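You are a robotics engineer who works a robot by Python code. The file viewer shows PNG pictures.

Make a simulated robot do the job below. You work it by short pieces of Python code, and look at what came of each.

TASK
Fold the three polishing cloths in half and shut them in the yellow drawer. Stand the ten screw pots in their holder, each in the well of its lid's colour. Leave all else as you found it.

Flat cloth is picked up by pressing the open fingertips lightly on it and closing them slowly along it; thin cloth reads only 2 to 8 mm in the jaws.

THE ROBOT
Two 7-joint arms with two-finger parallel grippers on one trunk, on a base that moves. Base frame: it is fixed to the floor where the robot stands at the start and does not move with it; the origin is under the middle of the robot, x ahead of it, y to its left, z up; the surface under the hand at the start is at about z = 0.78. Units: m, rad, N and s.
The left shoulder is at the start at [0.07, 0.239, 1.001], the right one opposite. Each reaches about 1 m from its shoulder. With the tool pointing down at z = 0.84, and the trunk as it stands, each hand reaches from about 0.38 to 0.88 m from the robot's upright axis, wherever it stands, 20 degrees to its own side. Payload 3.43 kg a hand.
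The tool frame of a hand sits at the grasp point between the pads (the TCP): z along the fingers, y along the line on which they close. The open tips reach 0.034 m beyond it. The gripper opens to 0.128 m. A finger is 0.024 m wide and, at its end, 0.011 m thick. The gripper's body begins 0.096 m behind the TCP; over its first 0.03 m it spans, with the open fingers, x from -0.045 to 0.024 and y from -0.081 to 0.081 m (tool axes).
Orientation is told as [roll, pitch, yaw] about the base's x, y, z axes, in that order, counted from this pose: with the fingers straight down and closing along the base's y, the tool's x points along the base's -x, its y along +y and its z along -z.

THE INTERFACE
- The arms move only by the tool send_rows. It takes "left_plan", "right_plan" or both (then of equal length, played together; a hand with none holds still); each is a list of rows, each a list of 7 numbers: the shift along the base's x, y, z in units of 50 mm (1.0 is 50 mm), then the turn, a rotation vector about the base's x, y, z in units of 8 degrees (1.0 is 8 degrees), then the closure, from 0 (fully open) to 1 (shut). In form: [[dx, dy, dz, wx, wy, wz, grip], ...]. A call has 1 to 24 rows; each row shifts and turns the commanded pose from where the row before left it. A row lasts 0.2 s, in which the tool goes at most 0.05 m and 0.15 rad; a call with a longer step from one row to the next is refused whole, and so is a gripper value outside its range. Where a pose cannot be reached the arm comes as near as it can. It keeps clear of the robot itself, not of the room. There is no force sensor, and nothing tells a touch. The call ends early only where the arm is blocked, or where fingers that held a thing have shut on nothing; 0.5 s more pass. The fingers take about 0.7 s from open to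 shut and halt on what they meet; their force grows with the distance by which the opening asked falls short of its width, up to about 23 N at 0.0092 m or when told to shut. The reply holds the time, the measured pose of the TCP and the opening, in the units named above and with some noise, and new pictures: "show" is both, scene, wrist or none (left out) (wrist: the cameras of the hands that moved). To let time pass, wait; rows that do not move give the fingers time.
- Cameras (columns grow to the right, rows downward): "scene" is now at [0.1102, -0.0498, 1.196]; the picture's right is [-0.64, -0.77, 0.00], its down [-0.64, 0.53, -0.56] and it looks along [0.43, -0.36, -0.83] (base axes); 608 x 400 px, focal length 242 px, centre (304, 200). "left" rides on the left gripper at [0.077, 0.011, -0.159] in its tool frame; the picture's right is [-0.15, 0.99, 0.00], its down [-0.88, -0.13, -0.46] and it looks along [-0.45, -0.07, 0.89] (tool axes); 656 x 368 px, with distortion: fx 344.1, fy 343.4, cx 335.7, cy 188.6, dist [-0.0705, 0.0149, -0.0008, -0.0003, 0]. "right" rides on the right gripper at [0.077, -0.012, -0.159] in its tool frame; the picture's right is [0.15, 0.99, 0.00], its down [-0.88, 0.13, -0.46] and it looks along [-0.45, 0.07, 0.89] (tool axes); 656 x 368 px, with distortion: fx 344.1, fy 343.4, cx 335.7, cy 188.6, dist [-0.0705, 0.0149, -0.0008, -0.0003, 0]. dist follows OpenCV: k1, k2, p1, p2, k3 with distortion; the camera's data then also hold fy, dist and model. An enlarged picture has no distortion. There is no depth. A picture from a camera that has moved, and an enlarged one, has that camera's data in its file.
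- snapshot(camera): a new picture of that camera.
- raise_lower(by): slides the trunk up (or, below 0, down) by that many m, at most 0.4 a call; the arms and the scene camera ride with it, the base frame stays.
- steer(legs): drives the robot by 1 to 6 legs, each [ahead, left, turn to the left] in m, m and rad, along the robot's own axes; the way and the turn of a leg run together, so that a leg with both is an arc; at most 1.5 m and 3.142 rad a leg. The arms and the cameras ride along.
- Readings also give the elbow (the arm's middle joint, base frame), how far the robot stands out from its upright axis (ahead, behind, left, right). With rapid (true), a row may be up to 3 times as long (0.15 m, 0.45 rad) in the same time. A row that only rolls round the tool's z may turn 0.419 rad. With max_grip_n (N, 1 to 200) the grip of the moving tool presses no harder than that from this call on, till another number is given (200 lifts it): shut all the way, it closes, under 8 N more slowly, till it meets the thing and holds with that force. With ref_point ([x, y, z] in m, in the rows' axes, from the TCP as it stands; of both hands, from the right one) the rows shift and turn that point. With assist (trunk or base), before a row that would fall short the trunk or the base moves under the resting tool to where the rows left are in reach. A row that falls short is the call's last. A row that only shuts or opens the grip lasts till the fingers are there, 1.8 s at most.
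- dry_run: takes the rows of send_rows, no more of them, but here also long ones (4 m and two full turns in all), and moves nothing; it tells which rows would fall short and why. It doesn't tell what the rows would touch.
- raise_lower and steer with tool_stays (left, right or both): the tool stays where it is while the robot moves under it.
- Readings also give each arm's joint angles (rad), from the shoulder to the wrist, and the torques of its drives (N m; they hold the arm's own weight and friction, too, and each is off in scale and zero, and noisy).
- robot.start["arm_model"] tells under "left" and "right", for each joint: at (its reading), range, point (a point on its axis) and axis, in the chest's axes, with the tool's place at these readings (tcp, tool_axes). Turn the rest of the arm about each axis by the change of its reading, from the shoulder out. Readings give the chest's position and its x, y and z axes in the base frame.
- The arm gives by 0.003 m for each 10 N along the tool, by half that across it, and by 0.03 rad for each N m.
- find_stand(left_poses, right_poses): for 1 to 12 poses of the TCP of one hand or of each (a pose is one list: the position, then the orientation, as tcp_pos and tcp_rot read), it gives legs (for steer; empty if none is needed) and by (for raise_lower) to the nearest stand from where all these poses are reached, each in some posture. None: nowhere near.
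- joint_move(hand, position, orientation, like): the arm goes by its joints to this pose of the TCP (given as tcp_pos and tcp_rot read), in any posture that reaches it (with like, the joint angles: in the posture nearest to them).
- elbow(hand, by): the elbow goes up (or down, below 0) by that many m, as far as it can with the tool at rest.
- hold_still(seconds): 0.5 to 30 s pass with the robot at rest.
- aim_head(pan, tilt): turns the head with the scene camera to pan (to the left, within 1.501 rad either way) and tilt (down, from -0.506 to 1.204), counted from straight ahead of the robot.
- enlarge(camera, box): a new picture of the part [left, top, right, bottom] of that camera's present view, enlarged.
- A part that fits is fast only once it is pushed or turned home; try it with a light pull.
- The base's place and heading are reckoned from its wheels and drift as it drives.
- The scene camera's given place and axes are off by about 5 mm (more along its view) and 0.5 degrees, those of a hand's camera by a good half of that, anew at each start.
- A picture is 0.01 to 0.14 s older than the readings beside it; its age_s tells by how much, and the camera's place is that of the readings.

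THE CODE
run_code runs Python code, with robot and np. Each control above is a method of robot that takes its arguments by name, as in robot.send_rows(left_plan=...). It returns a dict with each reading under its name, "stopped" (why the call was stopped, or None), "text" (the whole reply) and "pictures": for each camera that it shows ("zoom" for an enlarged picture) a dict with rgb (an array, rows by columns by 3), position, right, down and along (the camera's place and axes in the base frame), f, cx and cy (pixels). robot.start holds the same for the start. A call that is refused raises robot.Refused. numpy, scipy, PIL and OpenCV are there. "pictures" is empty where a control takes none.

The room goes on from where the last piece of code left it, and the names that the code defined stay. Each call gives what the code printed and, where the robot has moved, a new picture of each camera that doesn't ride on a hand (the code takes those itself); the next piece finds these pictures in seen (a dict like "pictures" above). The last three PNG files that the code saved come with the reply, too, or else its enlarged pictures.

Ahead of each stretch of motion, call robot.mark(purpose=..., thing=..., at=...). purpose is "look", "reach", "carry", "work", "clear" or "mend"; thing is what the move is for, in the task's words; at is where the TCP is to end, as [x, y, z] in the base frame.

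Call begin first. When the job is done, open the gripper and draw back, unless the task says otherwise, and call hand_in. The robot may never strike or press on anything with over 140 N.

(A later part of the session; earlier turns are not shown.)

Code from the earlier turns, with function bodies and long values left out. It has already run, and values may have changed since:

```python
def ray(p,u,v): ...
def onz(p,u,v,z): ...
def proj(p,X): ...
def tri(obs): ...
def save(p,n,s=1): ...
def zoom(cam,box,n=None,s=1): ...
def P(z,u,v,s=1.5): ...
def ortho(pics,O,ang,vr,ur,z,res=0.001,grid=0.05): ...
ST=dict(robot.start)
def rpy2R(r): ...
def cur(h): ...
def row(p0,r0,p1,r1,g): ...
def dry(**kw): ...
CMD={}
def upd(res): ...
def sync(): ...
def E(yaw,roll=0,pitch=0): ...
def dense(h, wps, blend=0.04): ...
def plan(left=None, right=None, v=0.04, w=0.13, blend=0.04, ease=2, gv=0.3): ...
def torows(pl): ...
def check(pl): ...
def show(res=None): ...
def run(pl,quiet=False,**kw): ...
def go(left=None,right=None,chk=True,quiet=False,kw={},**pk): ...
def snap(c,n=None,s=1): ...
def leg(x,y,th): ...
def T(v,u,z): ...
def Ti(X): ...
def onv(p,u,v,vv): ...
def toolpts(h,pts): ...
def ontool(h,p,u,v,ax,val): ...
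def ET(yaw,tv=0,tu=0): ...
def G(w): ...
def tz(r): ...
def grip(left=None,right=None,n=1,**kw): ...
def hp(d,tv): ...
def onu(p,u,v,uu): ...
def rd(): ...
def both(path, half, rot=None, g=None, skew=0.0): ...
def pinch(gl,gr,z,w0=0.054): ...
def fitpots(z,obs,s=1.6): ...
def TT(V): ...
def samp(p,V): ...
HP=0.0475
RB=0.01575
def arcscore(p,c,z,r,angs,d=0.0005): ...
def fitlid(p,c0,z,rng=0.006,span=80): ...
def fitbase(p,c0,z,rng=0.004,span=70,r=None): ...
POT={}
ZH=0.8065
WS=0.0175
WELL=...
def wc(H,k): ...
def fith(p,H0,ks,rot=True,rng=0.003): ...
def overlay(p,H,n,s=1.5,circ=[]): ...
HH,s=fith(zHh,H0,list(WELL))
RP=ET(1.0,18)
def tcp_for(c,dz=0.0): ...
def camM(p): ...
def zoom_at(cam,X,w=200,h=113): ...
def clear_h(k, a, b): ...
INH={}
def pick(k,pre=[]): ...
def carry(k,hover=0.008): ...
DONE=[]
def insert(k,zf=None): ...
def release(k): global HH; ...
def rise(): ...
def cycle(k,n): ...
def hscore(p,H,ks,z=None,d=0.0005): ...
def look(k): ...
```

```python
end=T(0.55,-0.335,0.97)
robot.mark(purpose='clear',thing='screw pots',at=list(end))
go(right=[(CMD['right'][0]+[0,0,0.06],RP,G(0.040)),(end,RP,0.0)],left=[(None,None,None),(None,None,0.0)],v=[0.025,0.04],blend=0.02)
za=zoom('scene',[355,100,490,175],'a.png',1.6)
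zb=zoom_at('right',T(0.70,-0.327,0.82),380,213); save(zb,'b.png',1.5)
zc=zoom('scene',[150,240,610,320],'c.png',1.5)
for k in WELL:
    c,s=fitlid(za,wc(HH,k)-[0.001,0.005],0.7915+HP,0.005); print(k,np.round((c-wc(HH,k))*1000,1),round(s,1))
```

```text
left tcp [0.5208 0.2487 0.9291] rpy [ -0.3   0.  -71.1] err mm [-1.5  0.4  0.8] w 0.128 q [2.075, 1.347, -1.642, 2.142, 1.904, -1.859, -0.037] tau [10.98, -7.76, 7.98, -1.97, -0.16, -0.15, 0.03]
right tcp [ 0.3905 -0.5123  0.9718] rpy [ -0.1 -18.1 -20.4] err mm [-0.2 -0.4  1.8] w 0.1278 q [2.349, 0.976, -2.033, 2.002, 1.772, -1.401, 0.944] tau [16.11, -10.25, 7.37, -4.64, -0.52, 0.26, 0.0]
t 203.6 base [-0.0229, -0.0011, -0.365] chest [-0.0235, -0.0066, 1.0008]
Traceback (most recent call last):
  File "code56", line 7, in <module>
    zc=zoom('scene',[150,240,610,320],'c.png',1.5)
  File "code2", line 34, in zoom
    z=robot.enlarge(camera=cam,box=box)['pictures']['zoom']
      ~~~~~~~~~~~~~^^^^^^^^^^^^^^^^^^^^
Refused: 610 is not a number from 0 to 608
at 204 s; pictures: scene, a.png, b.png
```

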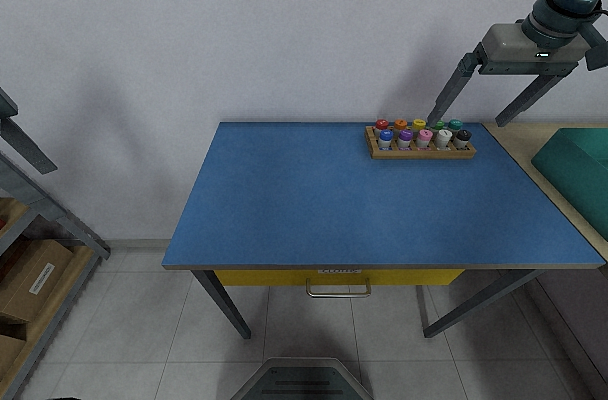

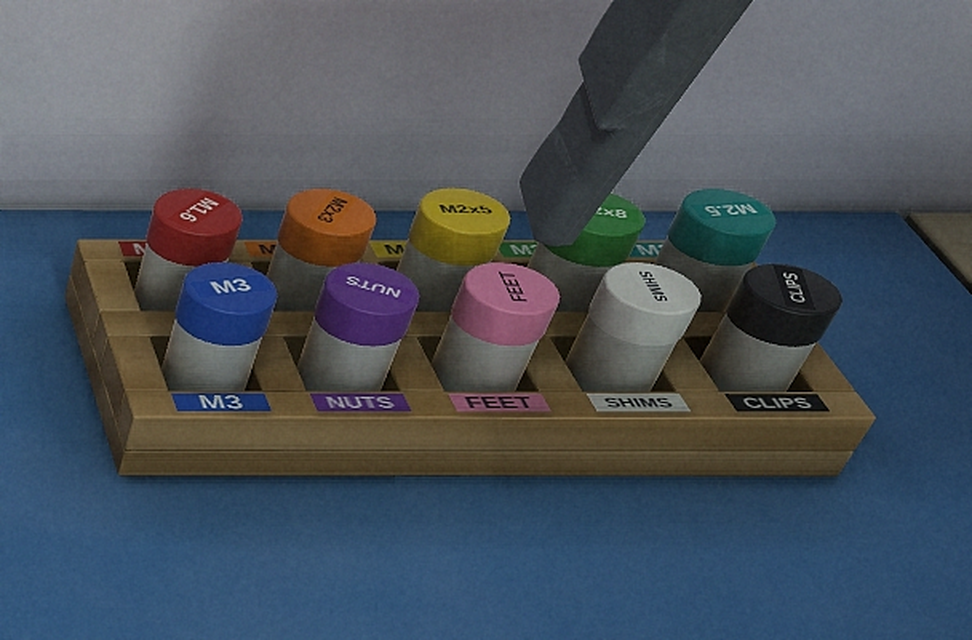

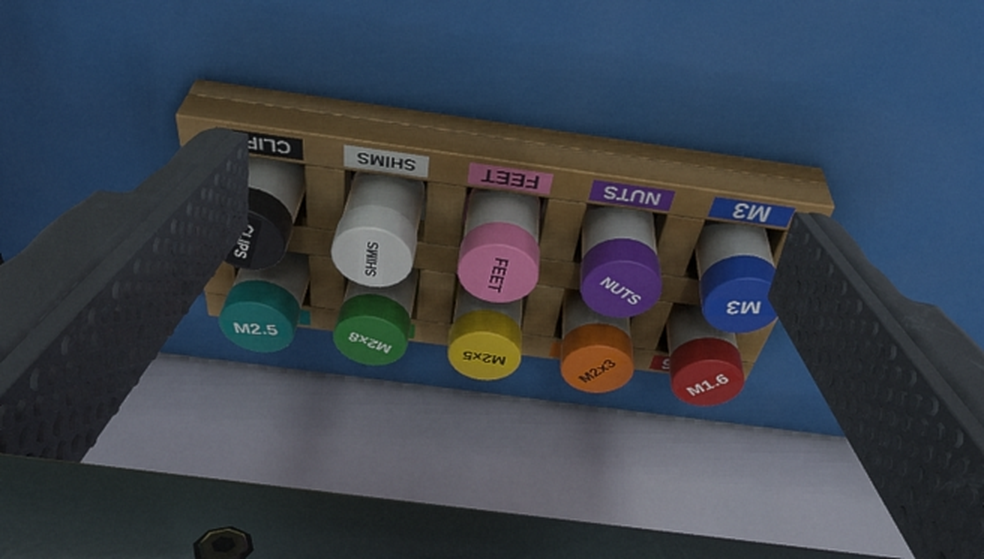

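```python
zc=zoom('scene',[190,240,490,330],'c.png',1.5)
S=snap('scene')
print('bar now',Ti(onz(S,338,295,0.689)),'table edge',Ti(onz(S,338,264.5,0.78)))
for k in WELL:
    c,s=fitlid(zb,wc(HH,k),0.7915+HP,0.004); print(k,np.round((c-wc(HH,k))*1000,1))
```

```text
bar now [ 0.2979 -0.0844  0.689 ] table edge [ 0.3224 -0.0768  0.78  ]
blue [ 1.4 -0.1]
purple [ 1.3 -0.3]
pink [ 1.5 -0.5]
white [ 1.6 -1. ]
black [ 0.5 -1.5]
red [1.8 0.7]
orange [2.1 0.4]
yellow [ 2.8 -0.2]
green [ 2.1 -0.8]
teal [ 2.6 -0.1]
at 204 s; pictures: c.png
```

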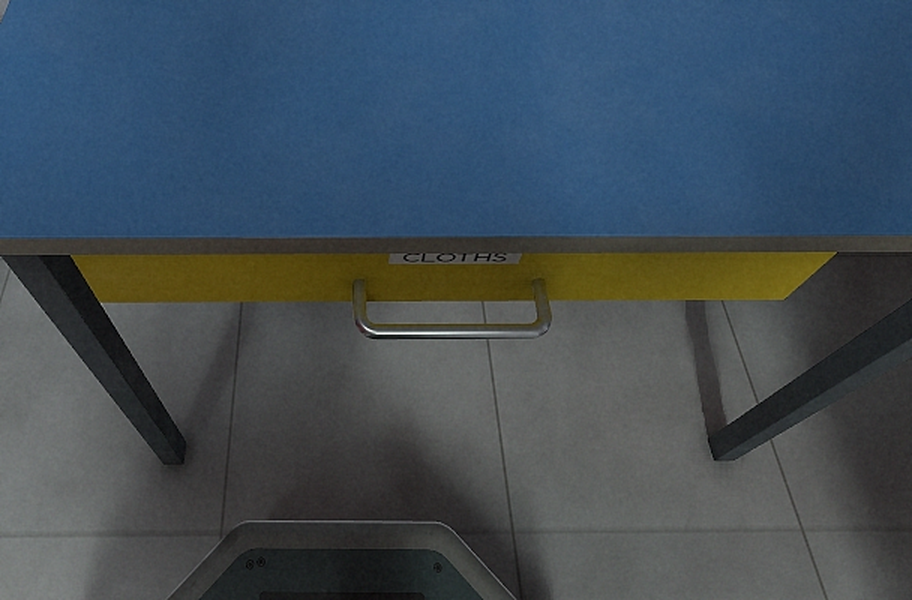

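Request:
hand_in()

```text
Handed in.
```

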